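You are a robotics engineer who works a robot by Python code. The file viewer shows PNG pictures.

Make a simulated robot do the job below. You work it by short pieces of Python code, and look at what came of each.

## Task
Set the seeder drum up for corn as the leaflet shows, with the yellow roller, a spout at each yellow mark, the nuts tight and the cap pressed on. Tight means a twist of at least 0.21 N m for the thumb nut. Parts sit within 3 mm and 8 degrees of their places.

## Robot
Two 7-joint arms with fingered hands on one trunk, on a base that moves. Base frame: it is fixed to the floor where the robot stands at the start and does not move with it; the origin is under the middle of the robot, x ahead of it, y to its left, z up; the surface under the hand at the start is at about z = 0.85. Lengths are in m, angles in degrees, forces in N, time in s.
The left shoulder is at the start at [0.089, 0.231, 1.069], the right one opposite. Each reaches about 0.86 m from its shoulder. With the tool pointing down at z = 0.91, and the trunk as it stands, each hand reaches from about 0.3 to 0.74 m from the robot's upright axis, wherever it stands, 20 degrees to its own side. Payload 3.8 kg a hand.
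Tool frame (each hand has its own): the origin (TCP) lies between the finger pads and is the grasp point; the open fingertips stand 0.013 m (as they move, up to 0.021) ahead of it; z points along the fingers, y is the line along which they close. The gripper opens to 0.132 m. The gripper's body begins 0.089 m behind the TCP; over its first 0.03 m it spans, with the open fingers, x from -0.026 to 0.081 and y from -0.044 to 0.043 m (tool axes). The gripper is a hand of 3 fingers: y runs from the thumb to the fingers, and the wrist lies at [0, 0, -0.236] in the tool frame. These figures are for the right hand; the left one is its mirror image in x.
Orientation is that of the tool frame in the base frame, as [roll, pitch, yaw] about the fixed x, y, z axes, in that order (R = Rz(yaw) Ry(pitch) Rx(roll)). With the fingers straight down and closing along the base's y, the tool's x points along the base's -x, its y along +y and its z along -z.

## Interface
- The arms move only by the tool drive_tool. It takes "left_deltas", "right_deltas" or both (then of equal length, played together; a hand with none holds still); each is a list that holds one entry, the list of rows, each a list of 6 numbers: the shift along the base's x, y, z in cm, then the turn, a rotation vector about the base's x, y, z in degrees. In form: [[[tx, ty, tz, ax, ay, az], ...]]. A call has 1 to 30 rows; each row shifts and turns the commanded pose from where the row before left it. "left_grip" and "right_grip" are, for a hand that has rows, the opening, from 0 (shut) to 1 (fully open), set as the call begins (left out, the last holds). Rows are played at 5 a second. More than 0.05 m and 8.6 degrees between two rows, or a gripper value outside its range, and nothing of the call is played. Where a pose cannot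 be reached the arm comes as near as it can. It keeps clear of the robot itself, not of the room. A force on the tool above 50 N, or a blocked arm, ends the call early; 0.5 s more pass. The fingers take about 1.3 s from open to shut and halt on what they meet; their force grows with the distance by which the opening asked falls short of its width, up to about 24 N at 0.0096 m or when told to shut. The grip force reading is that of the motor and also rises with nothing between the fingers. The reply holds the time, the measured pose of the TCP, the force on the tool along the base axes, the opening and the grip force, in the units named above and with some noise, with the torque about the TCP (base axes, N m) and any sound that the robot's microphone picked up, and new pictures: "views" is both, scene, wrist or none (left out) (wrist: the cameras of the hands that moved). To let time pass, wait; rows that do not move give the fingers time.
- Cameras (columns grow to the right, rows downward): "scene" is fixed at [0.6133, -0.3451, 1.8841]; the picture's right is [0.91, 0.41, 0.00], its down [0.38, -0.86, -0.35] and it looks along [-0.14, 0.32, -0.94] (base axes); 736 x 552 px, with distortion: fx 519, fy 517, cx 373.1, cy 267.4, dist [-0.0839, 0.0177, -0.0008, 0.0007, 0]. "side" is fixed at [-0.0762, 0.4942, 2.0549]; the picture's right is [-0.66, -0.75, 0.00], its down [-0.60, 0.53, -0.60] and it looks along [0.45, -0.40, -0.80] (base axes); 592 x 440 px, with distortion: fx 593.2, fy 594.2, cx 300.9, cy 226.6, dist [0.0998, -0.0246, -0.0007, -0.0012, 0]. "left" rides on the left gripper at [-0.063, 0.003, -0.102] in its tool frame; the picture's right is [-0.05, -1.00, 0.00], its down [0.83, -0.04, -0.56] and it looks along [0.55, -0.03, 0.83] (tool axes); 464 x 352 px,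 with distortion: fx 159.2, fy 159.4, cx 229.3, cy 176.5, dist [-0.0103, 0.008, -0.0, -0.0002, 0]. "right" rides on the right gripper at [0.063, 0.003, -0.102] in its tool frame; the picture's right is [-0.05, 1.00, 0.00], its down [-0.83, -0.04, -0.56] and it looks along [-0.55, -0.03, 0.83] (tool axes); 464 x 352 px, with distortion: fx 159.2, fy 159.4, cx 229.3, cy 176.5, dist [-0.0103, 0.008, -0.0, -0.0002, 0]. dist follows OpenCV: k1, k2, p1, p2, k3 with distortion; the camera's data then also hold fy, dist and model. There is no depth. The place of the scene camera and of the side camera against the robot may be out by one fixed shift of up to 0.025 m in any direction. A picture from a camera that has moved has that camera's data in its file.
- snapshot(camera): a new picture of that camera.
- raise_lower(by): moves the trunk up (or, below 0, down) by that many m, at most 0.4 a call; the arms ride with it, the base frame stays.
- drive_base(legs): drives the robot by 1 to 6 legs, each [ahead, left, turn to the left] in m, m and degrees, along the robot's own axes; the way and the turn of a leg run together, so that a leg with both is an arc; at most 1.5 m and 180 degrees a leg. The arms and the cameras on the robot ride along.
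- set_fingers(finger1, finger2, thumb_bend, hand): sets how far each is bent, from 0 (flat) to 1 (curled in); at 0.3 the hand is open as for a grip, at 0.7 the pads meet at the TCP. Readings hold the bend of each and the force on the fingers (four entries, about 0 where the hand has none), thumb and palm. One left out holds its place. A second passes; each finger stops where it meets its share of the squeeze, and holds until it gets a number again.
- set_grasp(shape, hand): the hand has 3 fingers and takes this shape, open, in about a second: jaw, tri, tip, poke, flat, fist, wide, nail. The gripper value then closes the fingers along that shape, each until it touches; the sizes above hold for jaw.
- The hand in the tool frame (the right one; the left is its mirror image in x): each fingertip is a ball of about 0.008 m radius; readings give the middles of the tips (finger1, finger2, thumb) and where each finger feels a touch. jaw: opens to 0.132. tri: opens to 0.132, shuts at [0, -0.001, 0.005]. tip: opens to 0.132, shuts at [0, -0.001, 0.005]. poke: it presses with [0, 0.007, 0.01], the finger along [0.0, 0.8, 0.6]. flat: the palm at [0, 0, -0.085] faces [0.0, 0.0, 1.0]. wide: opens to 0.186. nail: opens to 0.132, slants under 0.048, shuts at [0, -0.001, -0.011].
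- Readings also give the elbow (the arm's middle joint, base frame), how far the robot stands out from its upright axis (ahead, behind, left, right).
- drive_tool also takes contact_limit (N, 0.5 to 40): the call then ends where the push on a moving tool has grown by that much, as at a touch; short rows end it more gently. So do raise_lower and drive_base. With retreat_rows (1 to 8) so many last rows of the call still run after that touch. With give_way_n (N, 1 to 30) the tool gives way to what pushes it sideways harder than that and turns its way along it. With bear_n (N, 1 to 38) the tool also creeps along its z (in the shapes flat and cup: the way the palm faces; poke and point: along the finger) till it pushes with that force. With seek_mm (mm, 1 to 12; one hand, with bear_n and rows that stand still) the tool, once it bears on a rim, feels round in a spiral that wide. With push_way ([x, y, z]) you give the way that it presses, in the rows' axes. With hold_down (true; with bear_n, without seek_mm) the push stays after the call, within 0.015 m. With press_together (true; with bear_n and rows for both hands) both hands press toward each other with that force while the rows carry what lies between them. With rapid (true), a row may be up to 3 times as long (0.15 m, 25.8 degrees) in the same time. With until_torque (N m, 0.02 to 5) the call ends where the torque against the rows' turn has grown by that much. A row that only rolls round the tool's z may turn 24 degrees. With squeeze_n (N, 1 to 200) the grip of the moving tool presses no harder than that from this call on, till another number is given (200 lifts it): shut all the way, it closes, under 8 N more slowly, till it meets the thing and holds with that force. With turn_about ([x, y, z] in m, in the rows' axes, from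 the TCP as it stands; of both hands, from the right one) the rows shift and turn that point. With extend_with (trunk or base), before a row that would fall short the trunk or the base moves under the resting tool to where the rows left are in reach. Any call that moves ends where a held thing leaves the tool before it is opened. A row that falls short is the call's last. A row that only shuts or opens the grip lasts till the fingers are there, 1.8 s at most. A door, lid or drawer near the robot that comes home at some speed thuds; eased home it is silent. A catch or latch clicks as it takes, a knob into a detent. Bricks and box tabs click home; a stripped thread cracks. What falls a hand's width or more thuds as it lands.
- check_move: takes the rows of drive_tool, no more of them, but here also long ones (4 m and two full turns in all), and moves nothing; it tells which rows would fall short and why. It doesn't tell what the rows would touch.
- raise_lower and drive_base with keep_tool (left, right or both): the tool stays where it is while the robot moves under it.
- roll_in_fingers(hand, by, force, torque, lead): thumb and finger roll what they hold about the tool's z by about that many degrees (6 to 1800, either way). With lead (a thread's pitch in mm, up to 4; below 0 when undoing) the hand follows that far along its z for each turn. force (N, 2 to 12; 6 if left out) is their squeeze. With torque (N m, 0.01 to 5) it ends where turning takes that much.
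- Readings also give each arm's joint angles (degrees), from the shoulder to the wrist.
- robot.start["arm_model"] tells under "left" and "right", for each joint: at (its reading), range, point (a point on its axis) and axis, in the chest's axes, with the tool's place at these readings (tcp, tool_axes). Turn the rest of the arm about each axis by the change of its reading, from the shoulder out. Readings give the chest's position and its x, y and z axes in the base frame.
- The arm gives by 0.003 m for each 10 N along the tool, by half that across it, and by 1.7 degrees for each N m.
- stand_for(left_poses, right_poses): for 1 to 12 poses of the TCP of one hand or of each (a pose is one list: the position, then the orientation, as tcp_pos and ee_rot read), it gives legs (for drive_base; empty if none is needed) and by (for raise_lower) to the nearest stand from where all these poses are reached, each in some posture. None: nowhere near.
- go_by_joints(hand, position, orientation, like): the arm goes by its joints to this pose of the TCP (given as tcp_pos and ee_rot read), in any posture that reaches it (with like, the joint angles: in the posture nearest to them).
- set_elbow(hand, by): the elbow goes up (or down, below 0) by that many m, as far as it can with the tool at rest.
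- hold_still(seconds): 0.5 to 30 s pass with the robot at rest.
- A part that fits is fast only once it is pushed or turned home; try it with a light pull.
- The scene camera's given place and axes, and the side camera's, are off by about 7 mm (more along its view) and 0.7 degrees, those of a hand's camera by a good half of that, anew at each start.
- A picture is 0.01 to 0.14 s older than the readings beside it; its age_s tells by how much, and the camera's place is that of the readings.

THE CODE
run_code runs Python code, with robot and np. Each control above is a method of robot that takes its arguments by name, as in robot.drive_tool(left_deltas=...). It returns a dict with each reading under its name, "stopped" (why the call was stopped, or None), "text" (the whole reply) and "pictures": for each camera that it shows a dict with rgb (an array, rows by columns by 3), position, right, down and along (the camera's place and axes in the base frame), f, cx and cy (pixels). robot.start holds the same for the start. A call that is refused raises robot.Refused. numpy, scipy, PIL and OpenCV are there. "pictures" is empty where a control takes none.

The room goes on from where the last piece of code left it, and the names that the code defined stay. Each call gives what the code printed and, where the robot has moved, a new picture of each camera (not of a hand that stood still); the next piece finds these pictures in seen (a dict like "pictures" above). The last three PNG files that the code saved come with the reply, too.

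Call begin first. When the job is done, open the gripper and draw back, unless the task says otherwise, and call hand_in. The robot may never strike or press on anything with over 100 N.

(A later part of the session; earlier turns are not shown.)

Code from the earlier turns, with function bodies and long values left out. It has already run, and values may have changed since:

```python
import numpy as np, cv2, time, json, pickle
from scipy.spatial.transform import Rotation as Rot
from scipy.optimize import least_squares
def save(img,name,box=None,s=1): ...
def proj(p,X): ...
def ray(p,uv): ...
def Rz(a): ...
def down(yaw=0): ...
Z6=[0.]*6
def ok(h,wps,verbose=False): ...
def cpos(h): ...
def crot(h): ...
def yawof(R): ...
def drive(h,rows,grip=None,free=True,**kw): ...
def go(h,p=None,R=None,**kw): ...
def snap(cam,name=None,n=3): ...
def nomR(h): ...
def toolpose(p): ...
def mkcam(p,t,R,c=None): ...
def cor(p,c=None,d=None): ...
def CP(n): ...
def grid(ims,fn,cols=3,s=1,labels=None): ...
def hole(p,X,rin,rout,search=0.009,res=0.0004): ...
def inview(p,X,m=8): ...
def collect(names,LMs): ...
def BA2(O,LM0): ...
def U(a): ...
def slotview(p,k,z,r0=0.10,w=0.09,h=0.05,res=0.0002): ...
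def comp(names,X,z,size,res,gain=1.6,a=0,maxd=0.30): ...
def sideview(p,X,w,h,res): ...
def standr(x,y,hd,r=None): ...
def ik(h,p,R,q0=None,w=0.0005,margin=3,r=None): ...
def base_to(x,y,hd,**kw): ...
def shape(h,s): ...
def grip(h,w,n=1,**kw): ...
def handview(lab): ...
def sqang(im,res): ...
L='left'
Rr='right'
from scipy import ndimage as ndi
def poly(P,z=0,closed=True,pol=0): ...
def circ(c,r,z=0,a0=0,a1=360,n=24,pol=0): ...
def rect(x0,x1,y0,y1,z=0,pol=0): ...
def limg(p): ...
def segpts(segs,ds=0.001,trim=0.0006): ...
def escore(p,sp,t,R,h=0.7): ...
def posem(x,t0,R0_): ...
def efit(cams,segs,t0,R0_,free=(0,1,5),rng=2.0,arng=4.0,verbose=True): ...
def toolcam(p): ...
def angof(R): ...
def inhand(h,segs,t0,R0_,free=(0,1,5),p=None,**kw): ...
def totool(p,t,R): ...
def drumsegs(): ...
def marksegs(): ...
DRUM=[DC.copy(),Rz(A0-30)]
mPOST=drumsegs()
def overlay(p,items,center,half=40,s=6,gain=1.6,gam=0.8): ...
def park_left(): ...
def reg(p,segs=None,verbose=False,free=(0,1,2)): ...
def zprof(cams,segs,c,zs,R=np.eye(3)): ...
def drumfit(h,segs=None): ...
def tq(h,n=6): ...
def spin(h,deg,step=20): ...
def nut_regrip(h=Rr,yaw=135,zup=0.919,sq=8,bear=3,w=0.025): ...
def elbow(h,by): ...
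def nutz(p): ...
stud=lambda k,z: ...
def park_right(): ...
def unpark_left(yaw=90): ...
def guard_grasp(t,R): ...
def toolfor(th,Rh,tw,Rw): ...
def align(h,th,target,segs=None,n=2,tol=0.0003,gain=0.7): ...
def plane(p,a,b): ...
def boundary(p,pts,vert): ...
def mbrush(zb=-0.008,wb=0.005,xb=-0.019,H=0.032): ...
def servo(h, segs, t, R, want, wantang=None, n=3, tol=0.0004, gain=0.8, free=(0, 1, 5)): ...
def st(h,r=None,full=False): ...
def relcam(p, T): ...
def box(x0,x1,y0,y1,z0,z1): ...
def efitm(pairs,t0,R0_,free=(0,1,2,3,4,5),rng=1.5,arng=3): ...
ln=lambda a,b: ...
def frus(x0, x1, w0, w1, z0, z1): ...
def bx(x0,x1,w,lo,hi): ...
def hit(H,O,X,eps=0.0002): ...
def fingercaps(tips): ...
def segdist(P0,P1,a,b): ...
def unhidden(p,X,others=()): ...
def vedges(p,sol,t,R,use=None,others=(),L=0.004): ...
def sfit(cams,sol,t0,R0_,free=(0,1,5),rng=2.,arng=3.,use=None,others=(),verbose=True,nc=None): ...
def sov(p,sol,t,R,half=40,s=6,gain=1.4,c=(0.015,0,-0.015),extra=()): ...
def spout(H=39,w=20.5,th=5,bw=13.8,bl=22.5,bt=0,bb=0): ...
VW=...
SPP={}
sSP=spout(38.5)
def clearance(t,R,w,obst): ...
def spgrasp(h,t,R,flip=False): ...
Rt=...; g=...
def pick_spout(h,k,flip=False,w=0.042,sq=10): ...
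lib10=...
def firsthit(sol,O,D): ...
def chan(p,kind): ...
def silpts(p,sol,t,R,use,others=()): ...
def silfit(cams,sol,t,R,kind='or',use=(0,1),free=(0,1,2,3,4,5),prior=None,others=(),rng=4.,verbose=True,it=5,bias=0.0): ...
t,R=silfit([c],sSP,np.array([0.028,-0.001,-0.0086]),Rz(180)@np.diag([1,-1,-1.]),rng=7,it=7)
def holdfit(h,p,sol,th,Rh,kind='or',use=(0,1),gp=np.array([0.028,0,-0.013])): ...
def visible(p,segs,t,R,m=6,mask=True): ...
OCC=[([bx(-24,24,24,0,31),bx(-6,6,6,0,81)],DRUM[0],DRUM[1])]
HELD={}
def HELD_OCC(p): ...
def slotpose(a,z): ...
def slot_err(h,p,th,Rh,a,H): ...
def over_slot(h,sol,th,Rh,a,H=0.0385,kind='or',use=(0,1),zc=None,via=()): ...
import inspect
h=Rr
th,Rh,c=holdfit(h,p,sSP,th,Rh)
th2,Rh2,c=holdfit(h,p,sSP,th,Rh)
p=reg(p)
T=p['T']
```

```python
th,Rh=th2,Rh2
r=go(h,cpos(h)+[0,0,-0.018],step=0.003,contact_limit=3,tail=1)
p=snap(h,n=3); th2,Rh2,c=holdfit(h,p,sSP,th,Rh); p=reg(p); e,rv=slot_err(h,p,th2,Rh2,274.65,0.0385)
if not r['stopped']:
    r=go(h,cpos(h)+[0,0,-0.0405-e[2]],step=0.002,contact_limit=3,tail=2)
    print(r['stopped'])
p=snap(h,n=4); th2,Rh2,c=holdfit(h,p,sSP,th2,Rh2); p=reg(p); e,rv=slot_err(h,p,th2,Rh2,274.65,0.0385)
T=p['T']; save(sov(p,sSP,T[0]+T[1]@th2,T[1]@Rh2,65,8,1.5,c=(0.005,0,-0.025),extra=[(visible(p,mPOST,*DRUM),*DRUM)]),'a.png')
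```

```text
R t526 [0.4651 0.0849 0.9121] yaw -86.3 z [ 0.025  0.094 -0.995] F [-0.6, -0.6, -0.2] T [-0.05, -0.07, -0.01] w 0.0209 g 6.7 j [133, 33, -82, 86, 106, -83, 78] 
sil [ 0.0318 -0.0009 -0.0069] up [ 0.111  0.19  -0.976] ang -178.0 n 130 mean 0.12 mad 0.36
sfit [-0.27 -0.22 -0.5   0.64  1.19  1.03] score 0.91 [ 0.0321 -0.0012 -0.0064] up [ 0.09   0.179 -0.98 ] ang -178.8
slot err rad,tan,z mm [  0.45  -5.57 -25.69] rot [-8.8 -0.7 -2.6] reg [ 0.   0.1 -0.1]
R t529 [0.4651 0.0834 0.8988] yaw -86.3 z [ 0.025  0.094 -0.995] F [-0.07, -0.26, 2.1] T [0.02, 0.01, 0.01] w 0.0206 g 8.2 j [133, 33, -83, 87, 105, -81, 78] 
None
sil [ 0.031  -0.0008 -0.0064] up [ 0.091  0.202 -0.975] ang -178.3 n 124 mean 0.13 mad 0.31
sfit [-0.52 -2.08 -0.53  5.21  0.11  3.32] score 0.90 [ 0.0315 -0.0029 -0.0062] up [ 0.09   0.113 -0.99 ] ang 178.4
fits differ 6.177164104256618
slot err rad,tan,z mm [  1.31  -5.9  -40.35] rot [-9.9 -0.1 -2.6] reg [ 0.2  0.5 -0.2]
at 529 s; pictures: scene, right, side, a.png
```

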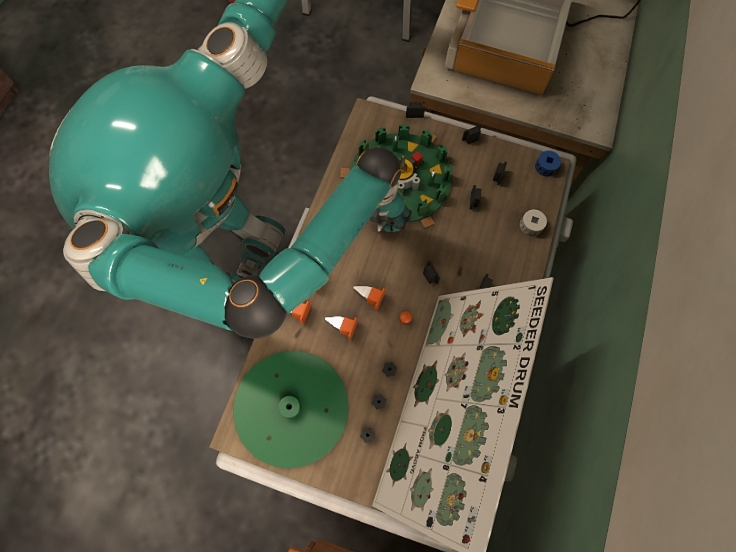

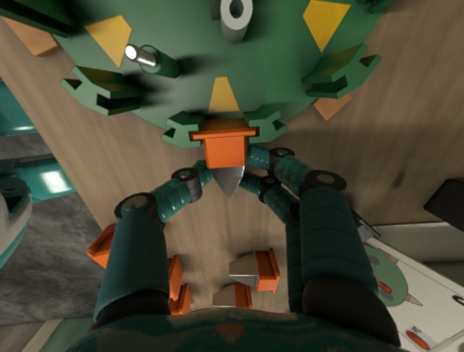

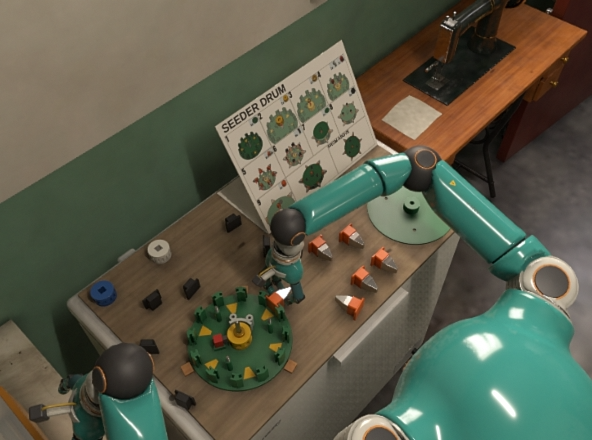

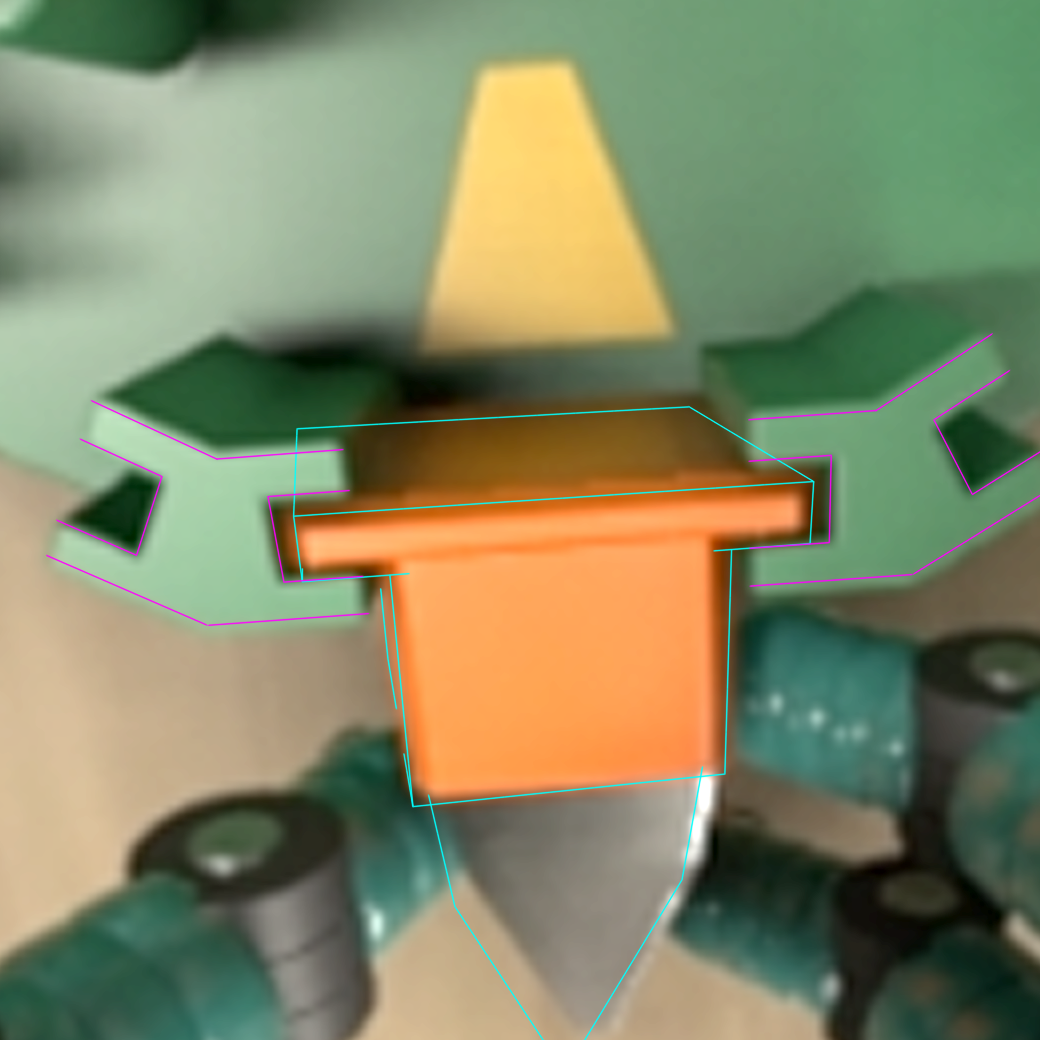

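```python
grip(h,0.040,2); del HELD[h]
go(h,cpos(h)+[0,0,0.03],step=0.008,tail=1,contact_limit=4)
go(h,cpos(h)+[0,0,0.01],down(274.65),step=0.008,tail=2)
p=reg(snap(h,'P1',n=4))
tw,Rw=slotpose(274.65,0.9085)
t,R=sfit([p],sSP,tw,Rw,free=(0,1,2,5),rng=1.0,arng=2,use=[1,2] if False else None)
print((Rw.T@(t-tw)*1e3).round(2))
save(sov(p,sSP,tw,Rw,55,8,1.5,c=(0.015,0,-0.015),extra=[(visible(p,mPOST,*DRUM),*DRUM)]),'a.png')
print(type(OCC),OCC if len(str(OCC))<500 else len(OCC))
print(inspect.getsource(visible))
```

```text
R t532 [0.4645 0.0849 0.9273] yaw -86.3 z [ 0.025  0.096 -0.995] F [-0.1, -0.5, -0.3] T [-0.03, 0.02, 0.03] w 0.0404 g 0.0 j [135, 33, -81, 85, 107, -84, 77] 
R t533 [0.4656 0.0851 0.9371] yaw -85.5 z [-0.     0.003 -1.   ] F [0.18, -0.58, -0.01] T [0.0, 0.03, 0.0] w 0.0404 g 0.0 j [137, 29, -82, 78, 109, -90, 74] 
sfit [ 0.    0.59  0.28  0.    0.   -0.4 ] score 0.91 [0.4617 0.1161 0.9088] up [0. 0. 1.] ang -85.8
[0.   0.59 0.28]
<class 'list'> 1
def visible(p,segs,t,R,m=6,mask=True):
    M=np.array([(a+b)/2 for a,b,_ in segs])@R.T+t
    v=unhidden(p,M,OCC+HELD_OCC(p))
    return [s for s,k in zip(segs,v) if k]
at 533 s; pictures: scene, right, side, a.png
```

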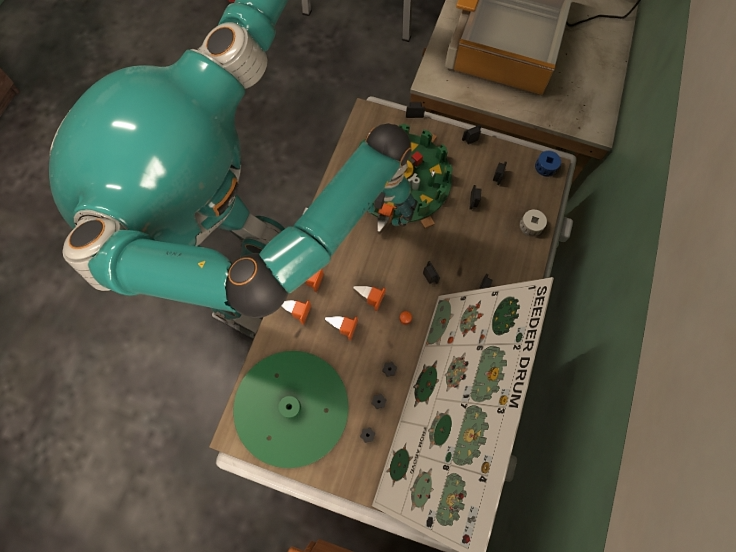

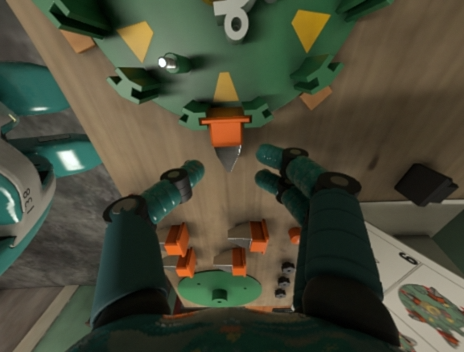

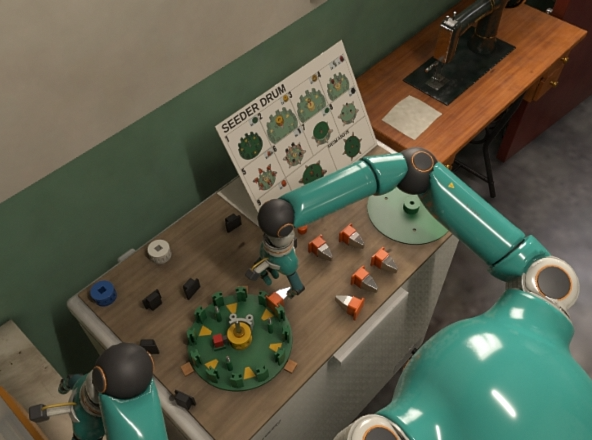

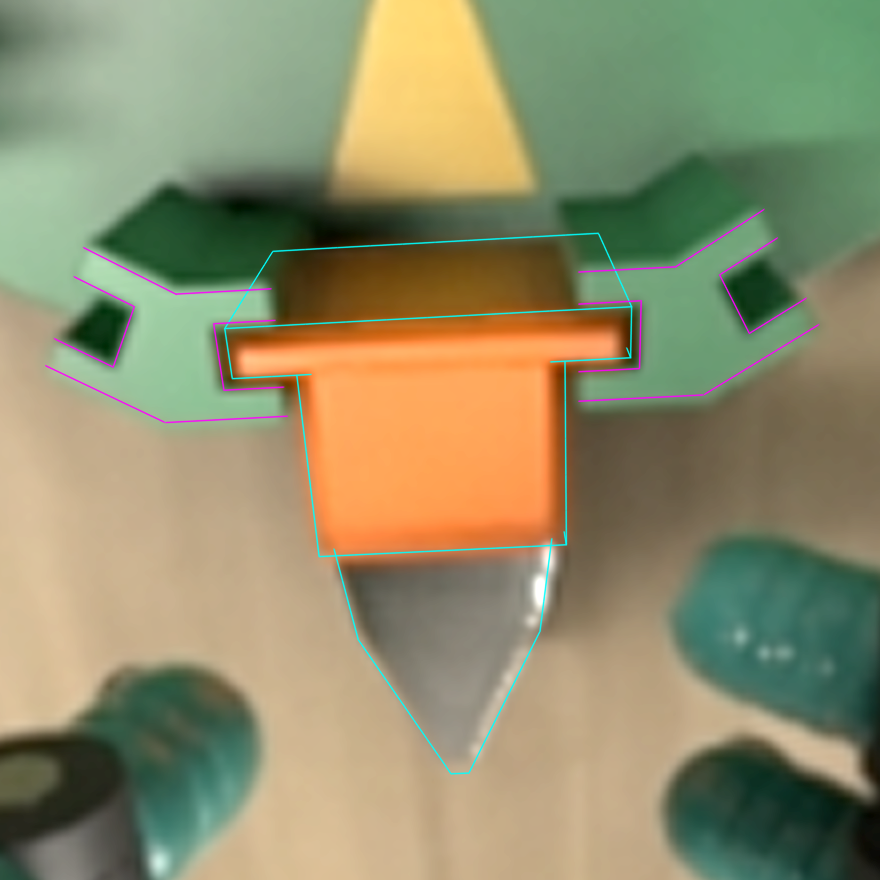

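```python
print([j['range'] for j in robot.start['arm_model']['right']['joints']] if 'joints' in robot.start['arm_model']['right'] else robot.start['arm_model']['right'])
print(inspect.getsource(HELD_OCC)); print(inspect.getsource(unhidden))
print(len(OCC[0]), type(OCC[0][0]))
OCC.append((sSP,*slotpose(274.65,0.9085)))
obst={k:(sSP,*SPP[k]) for k in SPP if k!='s1'}
for k,hh in [('s3',Rr),('s6',Rr),('s5',L),('s4',L),('s2',L)]:
    g,Rt=spgrasp(hh,*SPP[k]); o={a:b for a,b in obst.items() if a!=k}
    print(k,g.round(4),round(yawof(Rt),1),clearance(g,Rt,0.042,o))
g,Rt=spgrasp(Rr,*SPP['s3'])
print(ok(Rr,[(np.r_[cpos(Rr)[:2],0.97],down(-85)),(np.r_[g[:2],0.97],down(-130)),(np.r_[g[:2],0.95],Rt),(g,Rt)],verbose=True))
```

```text
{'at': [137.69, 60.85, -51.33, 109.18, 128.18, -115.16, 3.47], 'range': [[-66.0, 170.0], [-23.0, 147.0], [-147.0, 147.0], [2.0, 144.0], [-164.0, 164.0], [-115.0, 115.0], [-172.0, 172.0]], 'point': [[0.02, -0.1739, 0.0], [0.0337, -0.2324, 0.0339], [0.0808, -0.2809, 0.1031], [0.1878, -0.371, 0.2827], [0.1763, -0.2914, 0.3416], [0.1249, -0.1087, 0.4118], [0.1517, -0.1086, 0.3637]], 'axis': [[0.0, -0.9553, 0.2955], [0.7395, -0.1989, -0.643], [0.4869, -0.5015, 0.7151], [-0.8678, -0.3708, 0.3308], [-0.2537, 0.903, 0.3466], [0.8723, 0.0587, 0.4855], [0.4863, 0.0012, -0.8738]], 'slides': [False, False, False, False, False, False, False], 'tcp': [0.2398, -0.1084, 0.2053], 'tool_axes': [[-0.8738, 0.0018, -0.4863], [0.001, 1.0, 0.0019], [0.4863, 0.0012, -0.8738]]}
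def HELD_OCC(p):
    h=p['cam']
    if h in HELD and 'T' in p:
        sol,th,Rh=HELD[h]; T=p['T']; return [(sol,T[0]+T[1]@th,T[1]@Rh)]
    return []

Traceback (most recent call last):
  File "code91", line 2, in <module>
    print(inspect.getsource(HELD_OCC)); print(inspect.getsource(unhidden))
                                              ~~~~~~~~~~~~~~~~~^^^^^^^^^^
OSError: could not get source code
at 533 s; pictures: none, as the robot has not moved
```

```python
print(len(OCC[0]), type(OCC[0][0]))
OCC.append((sSP,*slotpose(274.65,0.9085)))
obst={k:(sSP,*SPP[k]) for k in SPP if k!='s1'}
for k,hh in [('s3',Rr),('s6',Rr),('s5',L),('s4',L),('s2',L)]:
    g,Rt=spgrasp(hh,*SPP[k]); o={a:b for a,b in obst.items() if a!=k}
    print(k,g.round(4),round(yawof(Rt),1),clearance(g,Rt,0.042,o))
g,Rt=spgrasp(Rr,*SPP['s3'])
print(ok(Rr,[(np.r_[cpos(Rr)[:2],0.97],down(-85)),(np.r_[g[:2],0.97],down(-130)),(np.r_[g[:2],0.95],Rt),(g,Rt)],verbose=True))
```

```text
3 <class 'list'>
s3 [ 0.3655 -0.0883  0.892 ] -174.4 {'s2': 6.0, 's4': 4.3}
s6 [ 0.4723 -0.1517  0.892 ] -175.1 {'s5': 17.6}
s5 [ 0.4966 -0.0699  0.892 ] -0.0 {'s6': 4.4}
s4 [ 0.3715 -0.157   0.892 ] 5.1 {'s3': 4.3}
s2 [ 0.3573 -0.0165  0.892 ] -161.1 {'s3': 3.0}
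every row is in reach
True
at 533 s; pictures: scene, side
```

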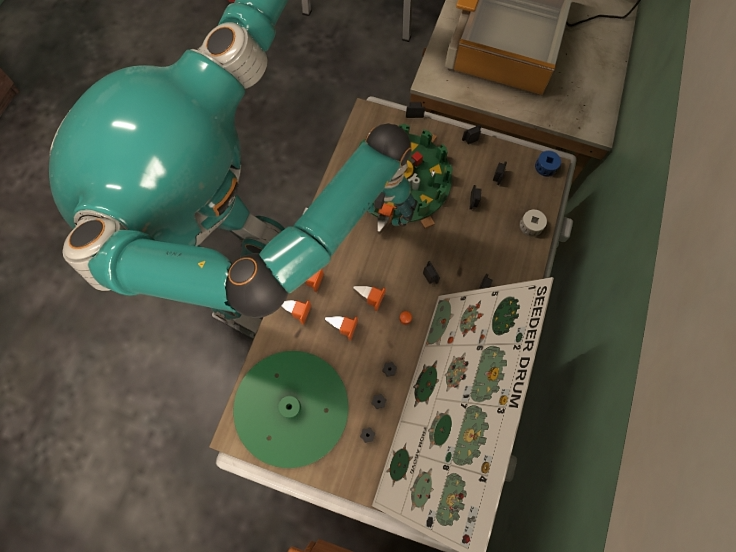

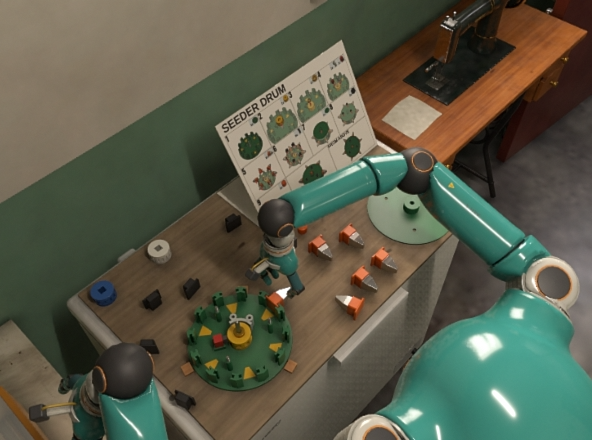

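```python
h=Rr
go(h,np.r_[cpos(h)[:2],0.965],down(-85),step=0.015,quiet=True)
go(h,np.r_[g[:2],0.965],down(-130),step=0.025,astep=8,quiet=True)
go(h,np.r_[g[:2],0.95],Rt,step=0.025,astep=8)
th,Rh=pick_spout(h,'s3',w=0.040)
th,Rh,c=holdfit(h,snap(h,n=4),sSP,th,Rh)
save(sov(c,sSP,th,Rh,55,7),'b.png')
```

```text
R t537 [ 0.3645 -0.087   0.9494] yaw -174.6 z [-0.002  0.002 -1.   ] F [-0.1, -0.5, 0.1] T [0.0, 0.01, -0.01] w 0.0404 g 0.0 j [146, 64, -91, 123, 118, -81, 170] 
sfit [-0.98  0.6   0.    0.    0.   -1.19] score 0.93 [ 0.3943 -0.0846  0.9005] up [0. 0. 1.] ang -175.6
R t540 [ 0.3667 -0.089   0.8911] yaw -175.4 z [-0.003 -0.    -1.   ] F [-0.25, -0.04, 0.53] T [-0.01, -0.02, -0.01] w 0.0404 g 0.1 j [146, 62, -101, 126, 112, -71, 172] 
sfit [0.62 0.21 0.   0.   0.   0.46] score 0.79 [ 0.3937 -0.0848  0.9005] up [0. 0. 1.] ang -175.1
before [26.7428 -1.6215 -8.9253]
R t544 [ 0.3666 -0.089   0.8912] yaw -175.4 z [-0.003 -0.    -1.   ] F [0.16, -0.1, 0.13] T [0.02, -0.01, 0.02] w 0.0196 g 8.3 j [146, 62, -101, 126, 112, -71, 172] 
   el [0.3228, -0.372, 1.2167] tips [[0.0119, 0.0202, 0.0047], [-0.0118, 0.0148, 0.005], [0.0003, -0.0191, 0.0036]] ff [4.2, 3.5, 0.0, 0.0, 7.9, 0.0] bend [0.63, 0.66, 0.64]
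   >> right_touch: [[0.0124, 0.014, 0.0044], [-0.0086, 0.0097, 0.0048], [0.0004, -0.013, 0.0034]]
sfit [-1.23  2.37  0.    0.    0.   -1.57] score 0.86 [ 0.028   0.0007 -0.0089] up [-0.004 -0.    -1.   ] ang -178.7
sfit [-0.09  0.21  0.   -1.92 -1.8  -0.54] score 0.90 [ 0.0281  0.0009 -0.0089] up [ 0.027  0.034 -0.999] ang -178.2
R t546 [ 0.3662 -0.0881  0.9132] yaw -175.4 z [-0.003 -0.    -1.   ] F [-0.16, -0.01, -0.87] T [-0.01, 0.01, 0.03] w 0.0189 g 8.6 j [147, 63, -99, 125, 115, -73, 171] 
sfit [-0.28  0.22  0.    2.14  0.04  0.18] score 0.92 [ 0.0283  0.0012 -0.0089] up [ 0.027 -0.003 -1.   ] ang -178.4
sil [ 0.0297  0.0013 -0.0099] up [ 0.056  0.008 -0.998] ang -177.6 n 138 mean -0.08 mad 0.33
sfit [ 1.59 -0.07 -1.87  0.84  1.56  0.64] score 0.91 [ 0.028   0.0012 -0.0081] up [ 0.029 -0.008 -1.   ] ang -178.2
at 546 s; pictures: scene, right, side, a.png, b.png
```

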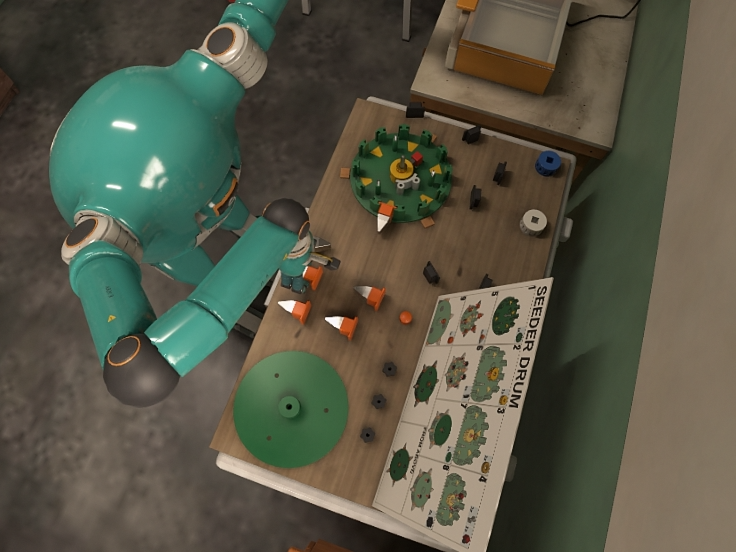

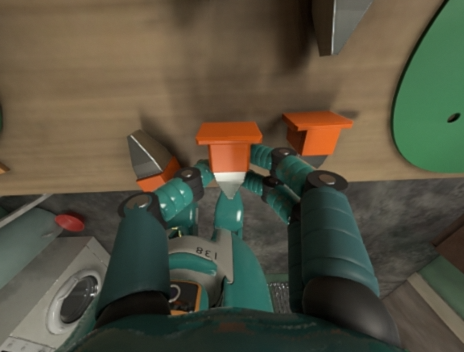

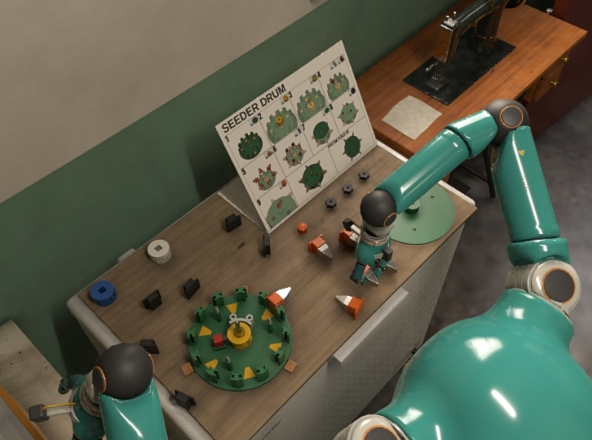

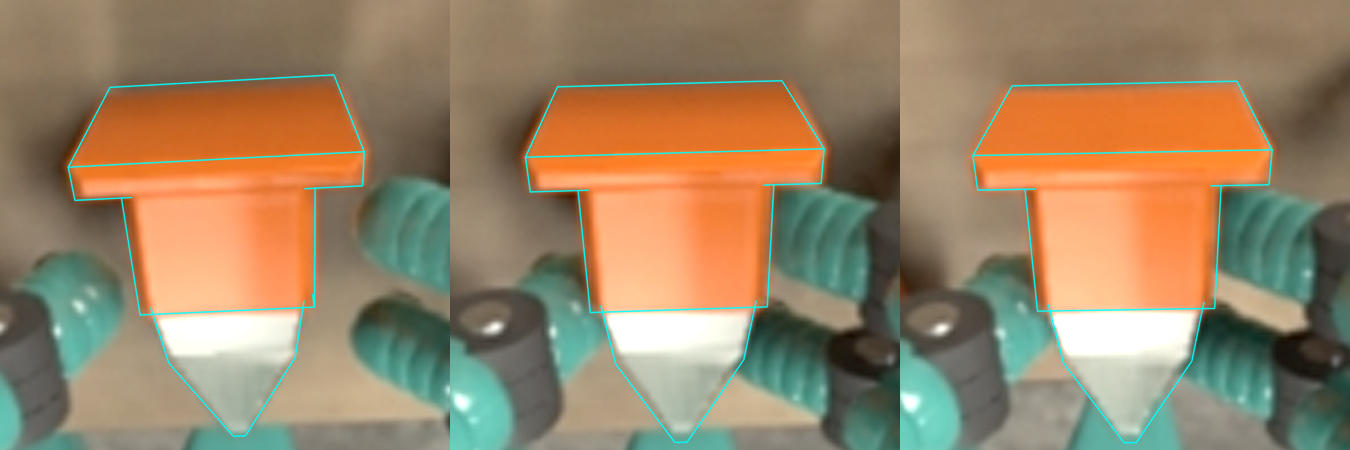

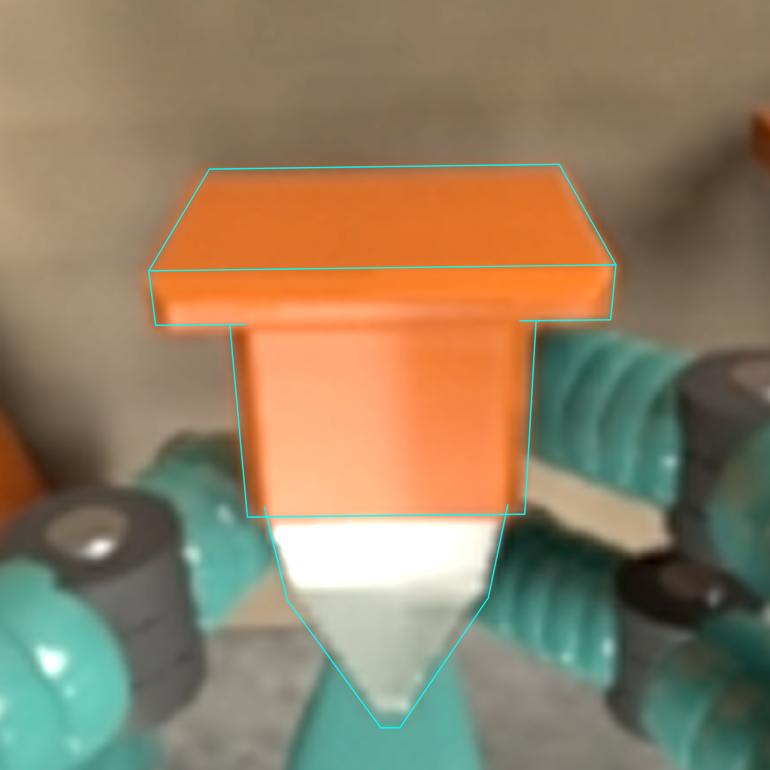

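```python
th,Rh=over_slot(h,sSP,th,Rh,214.65,zc=0.965)
st(h,full=True)
```

```text
R t552 [0.3482 0.1421 0.9532] yaw -143.5 z [ 0.039  0.029 -0.999] F [0.01, -0.22, -0.48] T [0.03, -0.03, 0.04] w 0.0191 g 9.7 j [152, 24, -88, 92, 120, -78, 149] 
sil [ 0.0285  0.0008 -0.0086] up [ 0.07   0.01  -0.998] ang -178.0 n 138 mean 0.07 mad 0.25
sfit [ 0.31  0.04 -0.16 -0.35  1.71 -0.08] score 0.98 [ 0.0282  0.0009 -0.0084] up [ 0.04   0.015 -0.999] ang -177.9
slot err rad,tan,z mm [ 0.93 -1.12 14.16] rot [-0.7 -0.4 -0.1] reg [ 0.   0.  -0.6]
R t553 [0.3508 0.1409 0.9428] yaw -143.4 z [ 0.05   0.026 -0.998] F [0.34, -0.38, -0.46] T [0.01, -0.01, 0.0] w 0.0191 g 8.7 j [151, 24, -89, 93, 118, -77, 150] 
slot err rad,tan,z mm [-0.63  0.73  4.22] rot [-0.2  0.  -0.1] reg [ 0.3 -0.2 -0.4]
slot err rad,tan,z mm [-0.87 -0.24  3.84] rot [-0.2  0.  -0.1] reg [ 0.8 -0.1 -0.7]
slot err rad,tan,z mm [0.94 0.32 3.4 ] rot [-0.2  0.1 -0.1] reg [ 0.7  0.  -0.7]
R t555 [0.3474 0.1409 0.9416] yaw -143.4 z [ 0.05   0.026 -0.998] F [-0.04, 0.16, -0.42] T [0.03, -0.03, 0.0] w 0.0192 g 8.6 j [151, 24, -89, 93, 118, -76, 150] 
   el [0.3427, -0.1565, 1.2263] tips [[0.0119, 0.0202, 0.0047], [-0.0118, 0.0148, 0.005], [0.0003, -0.0191, 0.0036]] ff [5.2, 3.3, 0.0, 0.0, 8.7, 0.0] bend [0.63, 0.66, 0.64]
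   >> right_touch: [[0.0124, 0.0146, 0.0056], [-0.0083, 0.0084, 0.0054], [0.0009, -0.0131, 0.0039]]
at 555 s; pictures: scene, right, side, a.png
```

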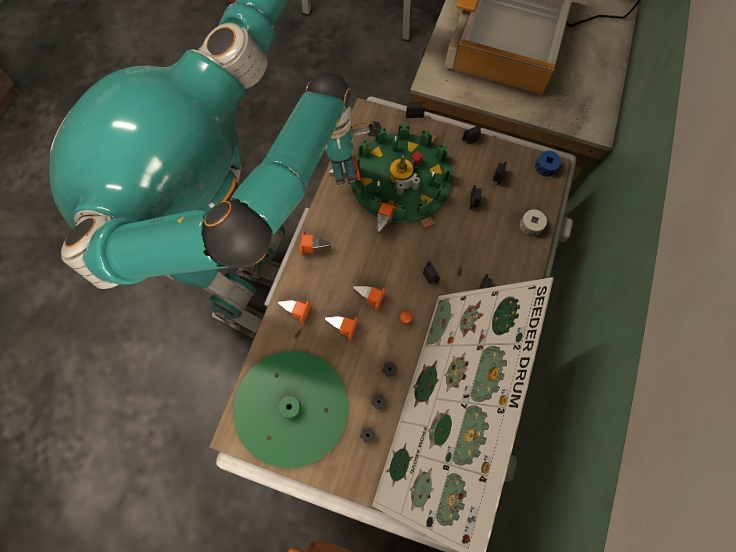

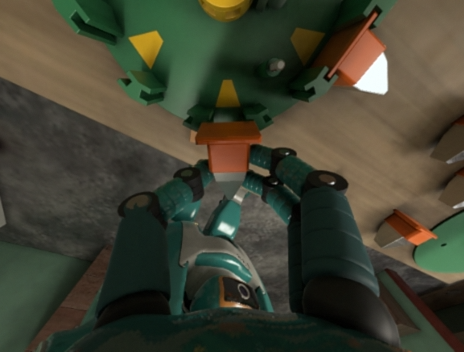

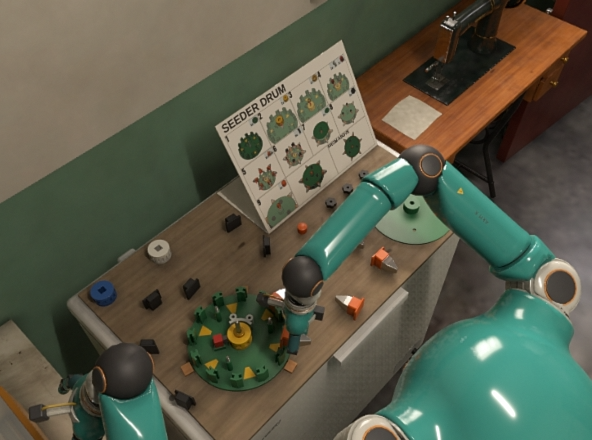

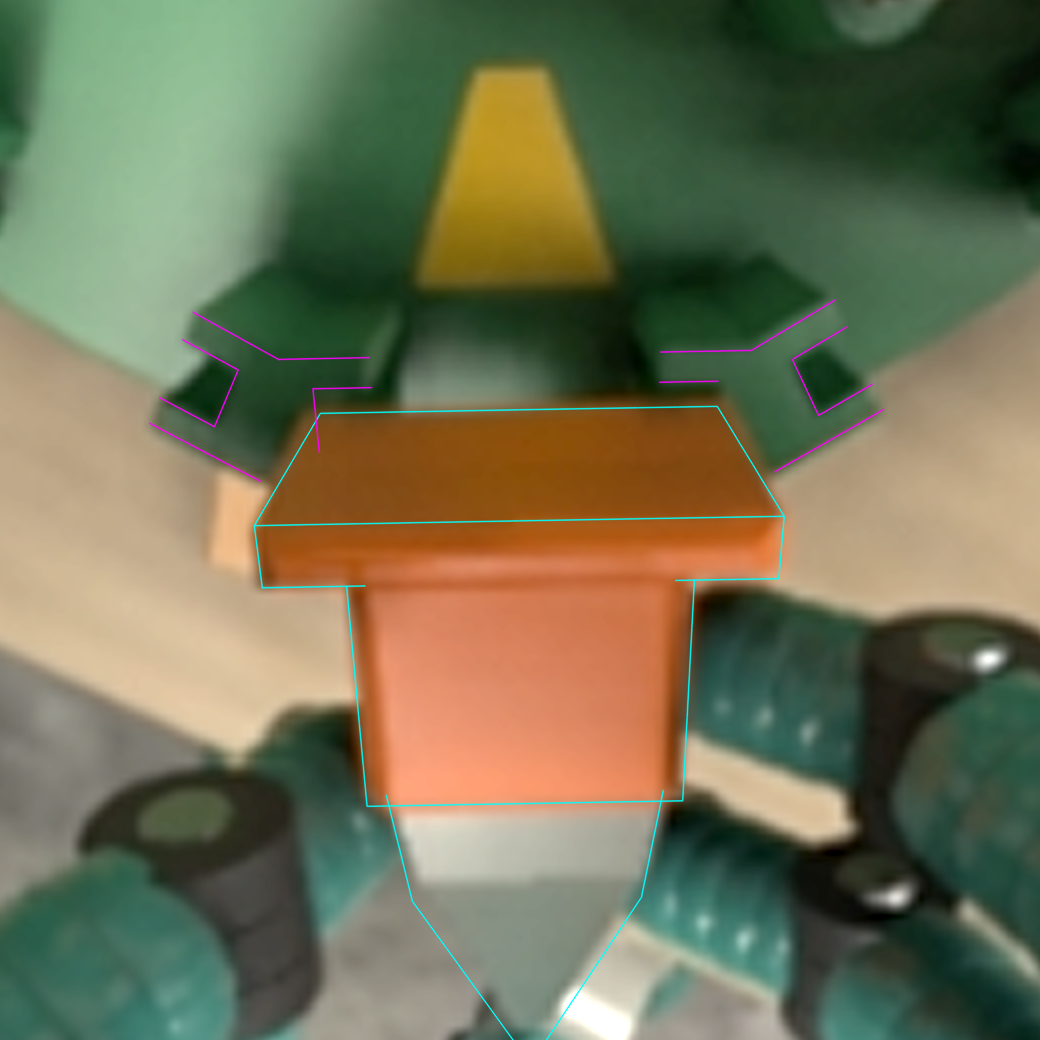

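```python
def insert(h,sol,th,Rh,a,H=0.0385,cl=3,kind='or',use=(0,1),cx=0.005):
    tw,Rw=slotpose(a,0.91)
    p=reg(snap(h,n=4)); e,rv=slot_err(h,p,th,Rh,a,H)
    d=-Rw@np.r_[e[:2],0]*0.6
    go(h,cpos(h)+d+[0,0,-max(e[2]-0.002,0.0005)],step=0.002,contact_limit=cl,tail=1,quiet=True)
    p=reg(snap(h,n=4)); e,rv=slot_err(h,p,th,Rh,a,H)
    d=-Rw@np.r_[e[:2],0]*0.4
    r=go(h,cpos(h)+d+[0,0,-0.009],step=0.0015,contact_limit=cl,tail=2)
    p=snap(h,n=4); th2,Rh2,c=holdfit(h,p,sol,th,Rh,kind,use); p=reg(p); e,rv=slot_err(h,p,th2,Rh2,a,H)
    T=p['T']; im=sov(p,sol,T[0]+T[1]@th2,T[1]@Rh2,65,5,1.5,c=(cx,0,-0.025),extra=[(visible(p,mPOST,*DRUM),*DRUM)])
    if r['stopped'] or e[2]>-0.004 or np.linalg.norm(th2-th)>0.003 or np.abs(rv).max()>4:
        print('CHECK',r['stopped']); save(im,'a.png'); return False,th2,Rh2
    r=go(h,cpos(h)+[0,0,-0.0405-e[2]],step=0.0025,contact_limit=cl,tail=2); print(r['stopped'])
    p=reg(snap(h,n=4)); e,rv=slot_err(h,p,th2,Rh2,a,H)
    grid([im,sov(p,sol,*slotpose(a,0.87+H),65,5,1.5,c=(cx,0,-0.015),extra=[(visible(p,mPOST,*DRUM),*DRUM)])],'a.png',2)
    return e[2]<-0.037,th2,Rh2
okk,th,Rh=insert(h,sSP,th,Rh,214.65); print(okk)
```

```text
slot err rad,tan,z mm [0.94 0.32 3.39] rot [-0.2  0.1 -0.1] reg [ 0.7  0.  -0.7]
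slot err rad,tan,z mm [-0.17 -0.27  2.12] rot [-0.3  0.  -0.1] reg [ 0.8  0.3 -0.3]
R t558 [0.3491 0.1427 0.9339] yaw -143.4 z [ 0.051  0.027 -0.998] F [-0.1, 0.8, 1.0] T [-0.01, -0.01, 0.03] w 0.0196 g 10.5 j [150, 24, -90, 94, 118, -76, 150] STOP: stopped in row 8 (right hand): the force on the tool changed by as much as was asked; the commanded pose now l
sil [ 0.0265  0.0003 -0.0106] up [-0.046 -0.006 -0.999] ang -178.6 n 139 mean -0.37 mad 0.46
sfit [-0.97  0.32  1.95 -2.74  0.44 -0.89] score 0.98 [ 0.0274  0.0006 -0.0126] up [-0.055  0.041 -0.998] ang -177.7
slot err rad,tan,z mm [-2.21 -1.   -0.76] rot [-0.7  6.2  0.2] reg [ 0.6 -0.3  0.3]
CHECK stopped in row 8 (right hand): the force on the tool changed by as much as was asked; the commanded pose now lies on the row's line, as far along as the tool got
False
at 558 s; pictures: scene, right, side, a.png
```

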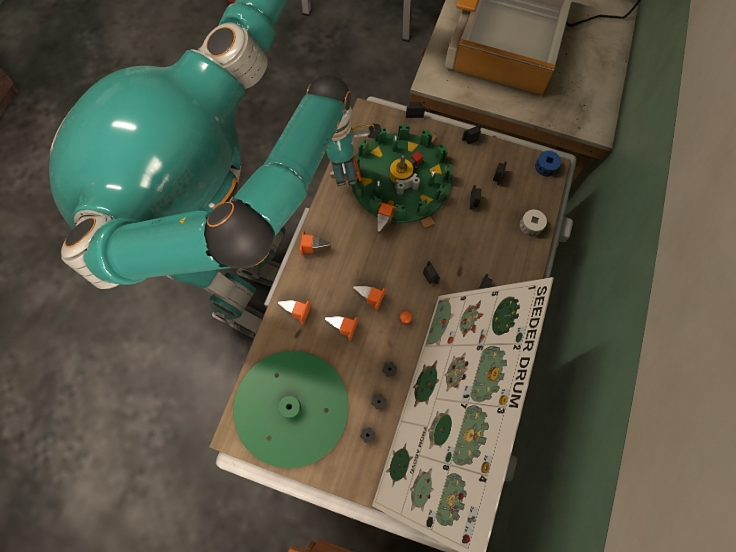

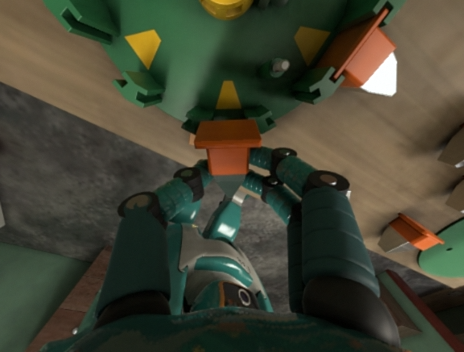

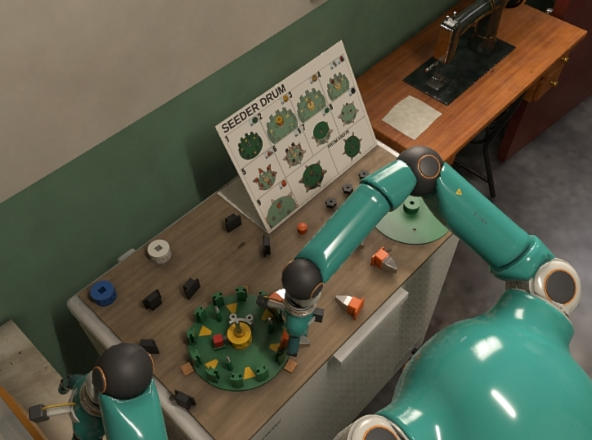

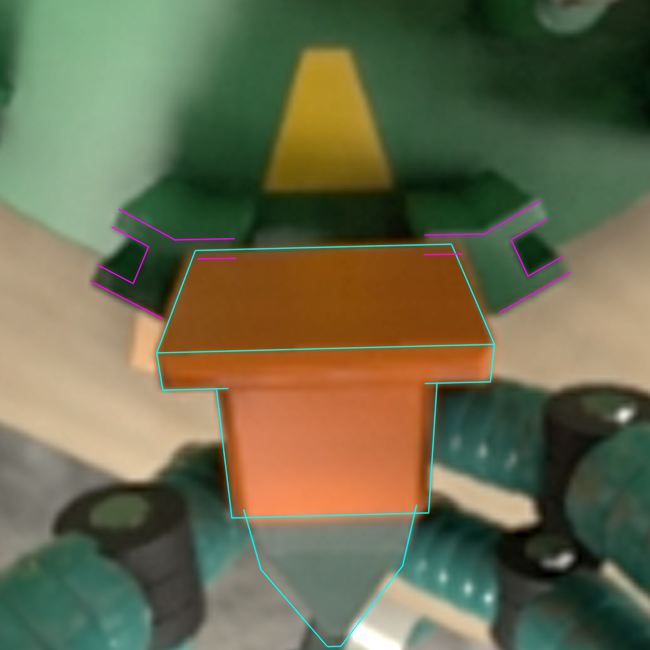

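```python
go(h,cpos(h)+[0,0,0.008],step=0.003,tail=3)
p=snap(h,n=5); th,Rh,c=holdfit(h,p,sSP,th,Rh); th,Rh,c=holdfit(h,p,sSP,th,Rh); HELD[h]=(sSP,th,Rh)
p=reg(p); e,rv=slot_err(h,p,th,Rh,214.65,0.0385); st(h,full=True)
T=p['T']; save(sov(p,sSP,T[0]+T[1]@th,T[1]@Rh,55,10,1.8,c=(0.005,0,-0.025),extra=[(visible(p,mPOST,*DRUM),*DRUM)]),'a.png')
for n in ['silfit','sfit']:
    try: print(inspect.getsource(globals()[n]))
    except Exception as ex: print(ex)
print([ (s['V'].min(0)*1e3,s['V'].max(0)*1e3) for s in sSP])
```

```text
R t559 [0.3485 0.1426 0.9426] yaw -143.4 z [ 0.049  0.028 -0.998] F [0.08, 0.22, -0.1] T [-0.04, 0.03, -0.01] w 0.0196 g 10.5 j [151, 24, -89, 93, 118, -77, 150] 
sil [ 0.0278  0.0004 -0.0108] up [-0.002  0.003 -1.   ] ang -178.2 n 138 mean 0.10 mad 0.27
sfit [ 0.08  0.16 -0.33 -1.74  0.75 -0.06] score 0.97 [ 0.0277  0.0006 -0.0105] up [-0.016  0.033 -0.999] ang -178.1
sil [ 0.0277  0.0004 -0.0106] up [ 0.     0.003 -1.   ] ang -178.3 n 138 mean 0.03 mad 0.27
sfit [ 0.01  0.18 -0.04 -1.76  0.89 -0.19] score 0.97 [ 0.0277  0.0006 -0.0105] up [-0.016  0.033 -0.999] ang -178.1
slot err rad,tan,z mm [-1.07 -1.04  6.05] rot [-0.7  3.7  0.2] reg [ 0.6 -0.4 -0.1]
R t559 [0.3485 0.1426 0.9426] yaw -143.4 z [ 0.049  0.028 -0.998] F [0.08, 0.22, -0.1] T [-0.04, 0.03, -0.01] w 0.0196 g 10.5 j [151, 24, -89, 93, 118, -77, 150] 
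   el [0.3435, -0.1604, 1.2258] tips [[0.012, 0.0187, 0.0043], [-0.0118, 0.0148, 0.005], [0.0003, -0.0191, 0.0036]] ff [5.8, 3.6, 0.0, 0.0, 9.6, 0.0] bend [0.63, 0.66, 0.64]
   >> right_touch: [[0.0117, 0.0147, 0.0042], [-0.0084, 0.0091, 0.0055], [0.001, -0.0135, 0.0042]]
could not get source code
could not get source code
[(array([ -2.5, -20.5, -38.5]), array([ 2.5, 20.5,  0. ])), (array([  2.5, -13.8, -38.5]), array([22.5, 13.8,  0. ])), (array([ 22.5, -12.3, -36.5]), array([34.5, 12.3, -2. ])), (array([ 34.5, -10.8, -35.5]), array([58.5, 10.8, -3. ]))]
at 559 s; pictures: scene, right, side, a.png
```

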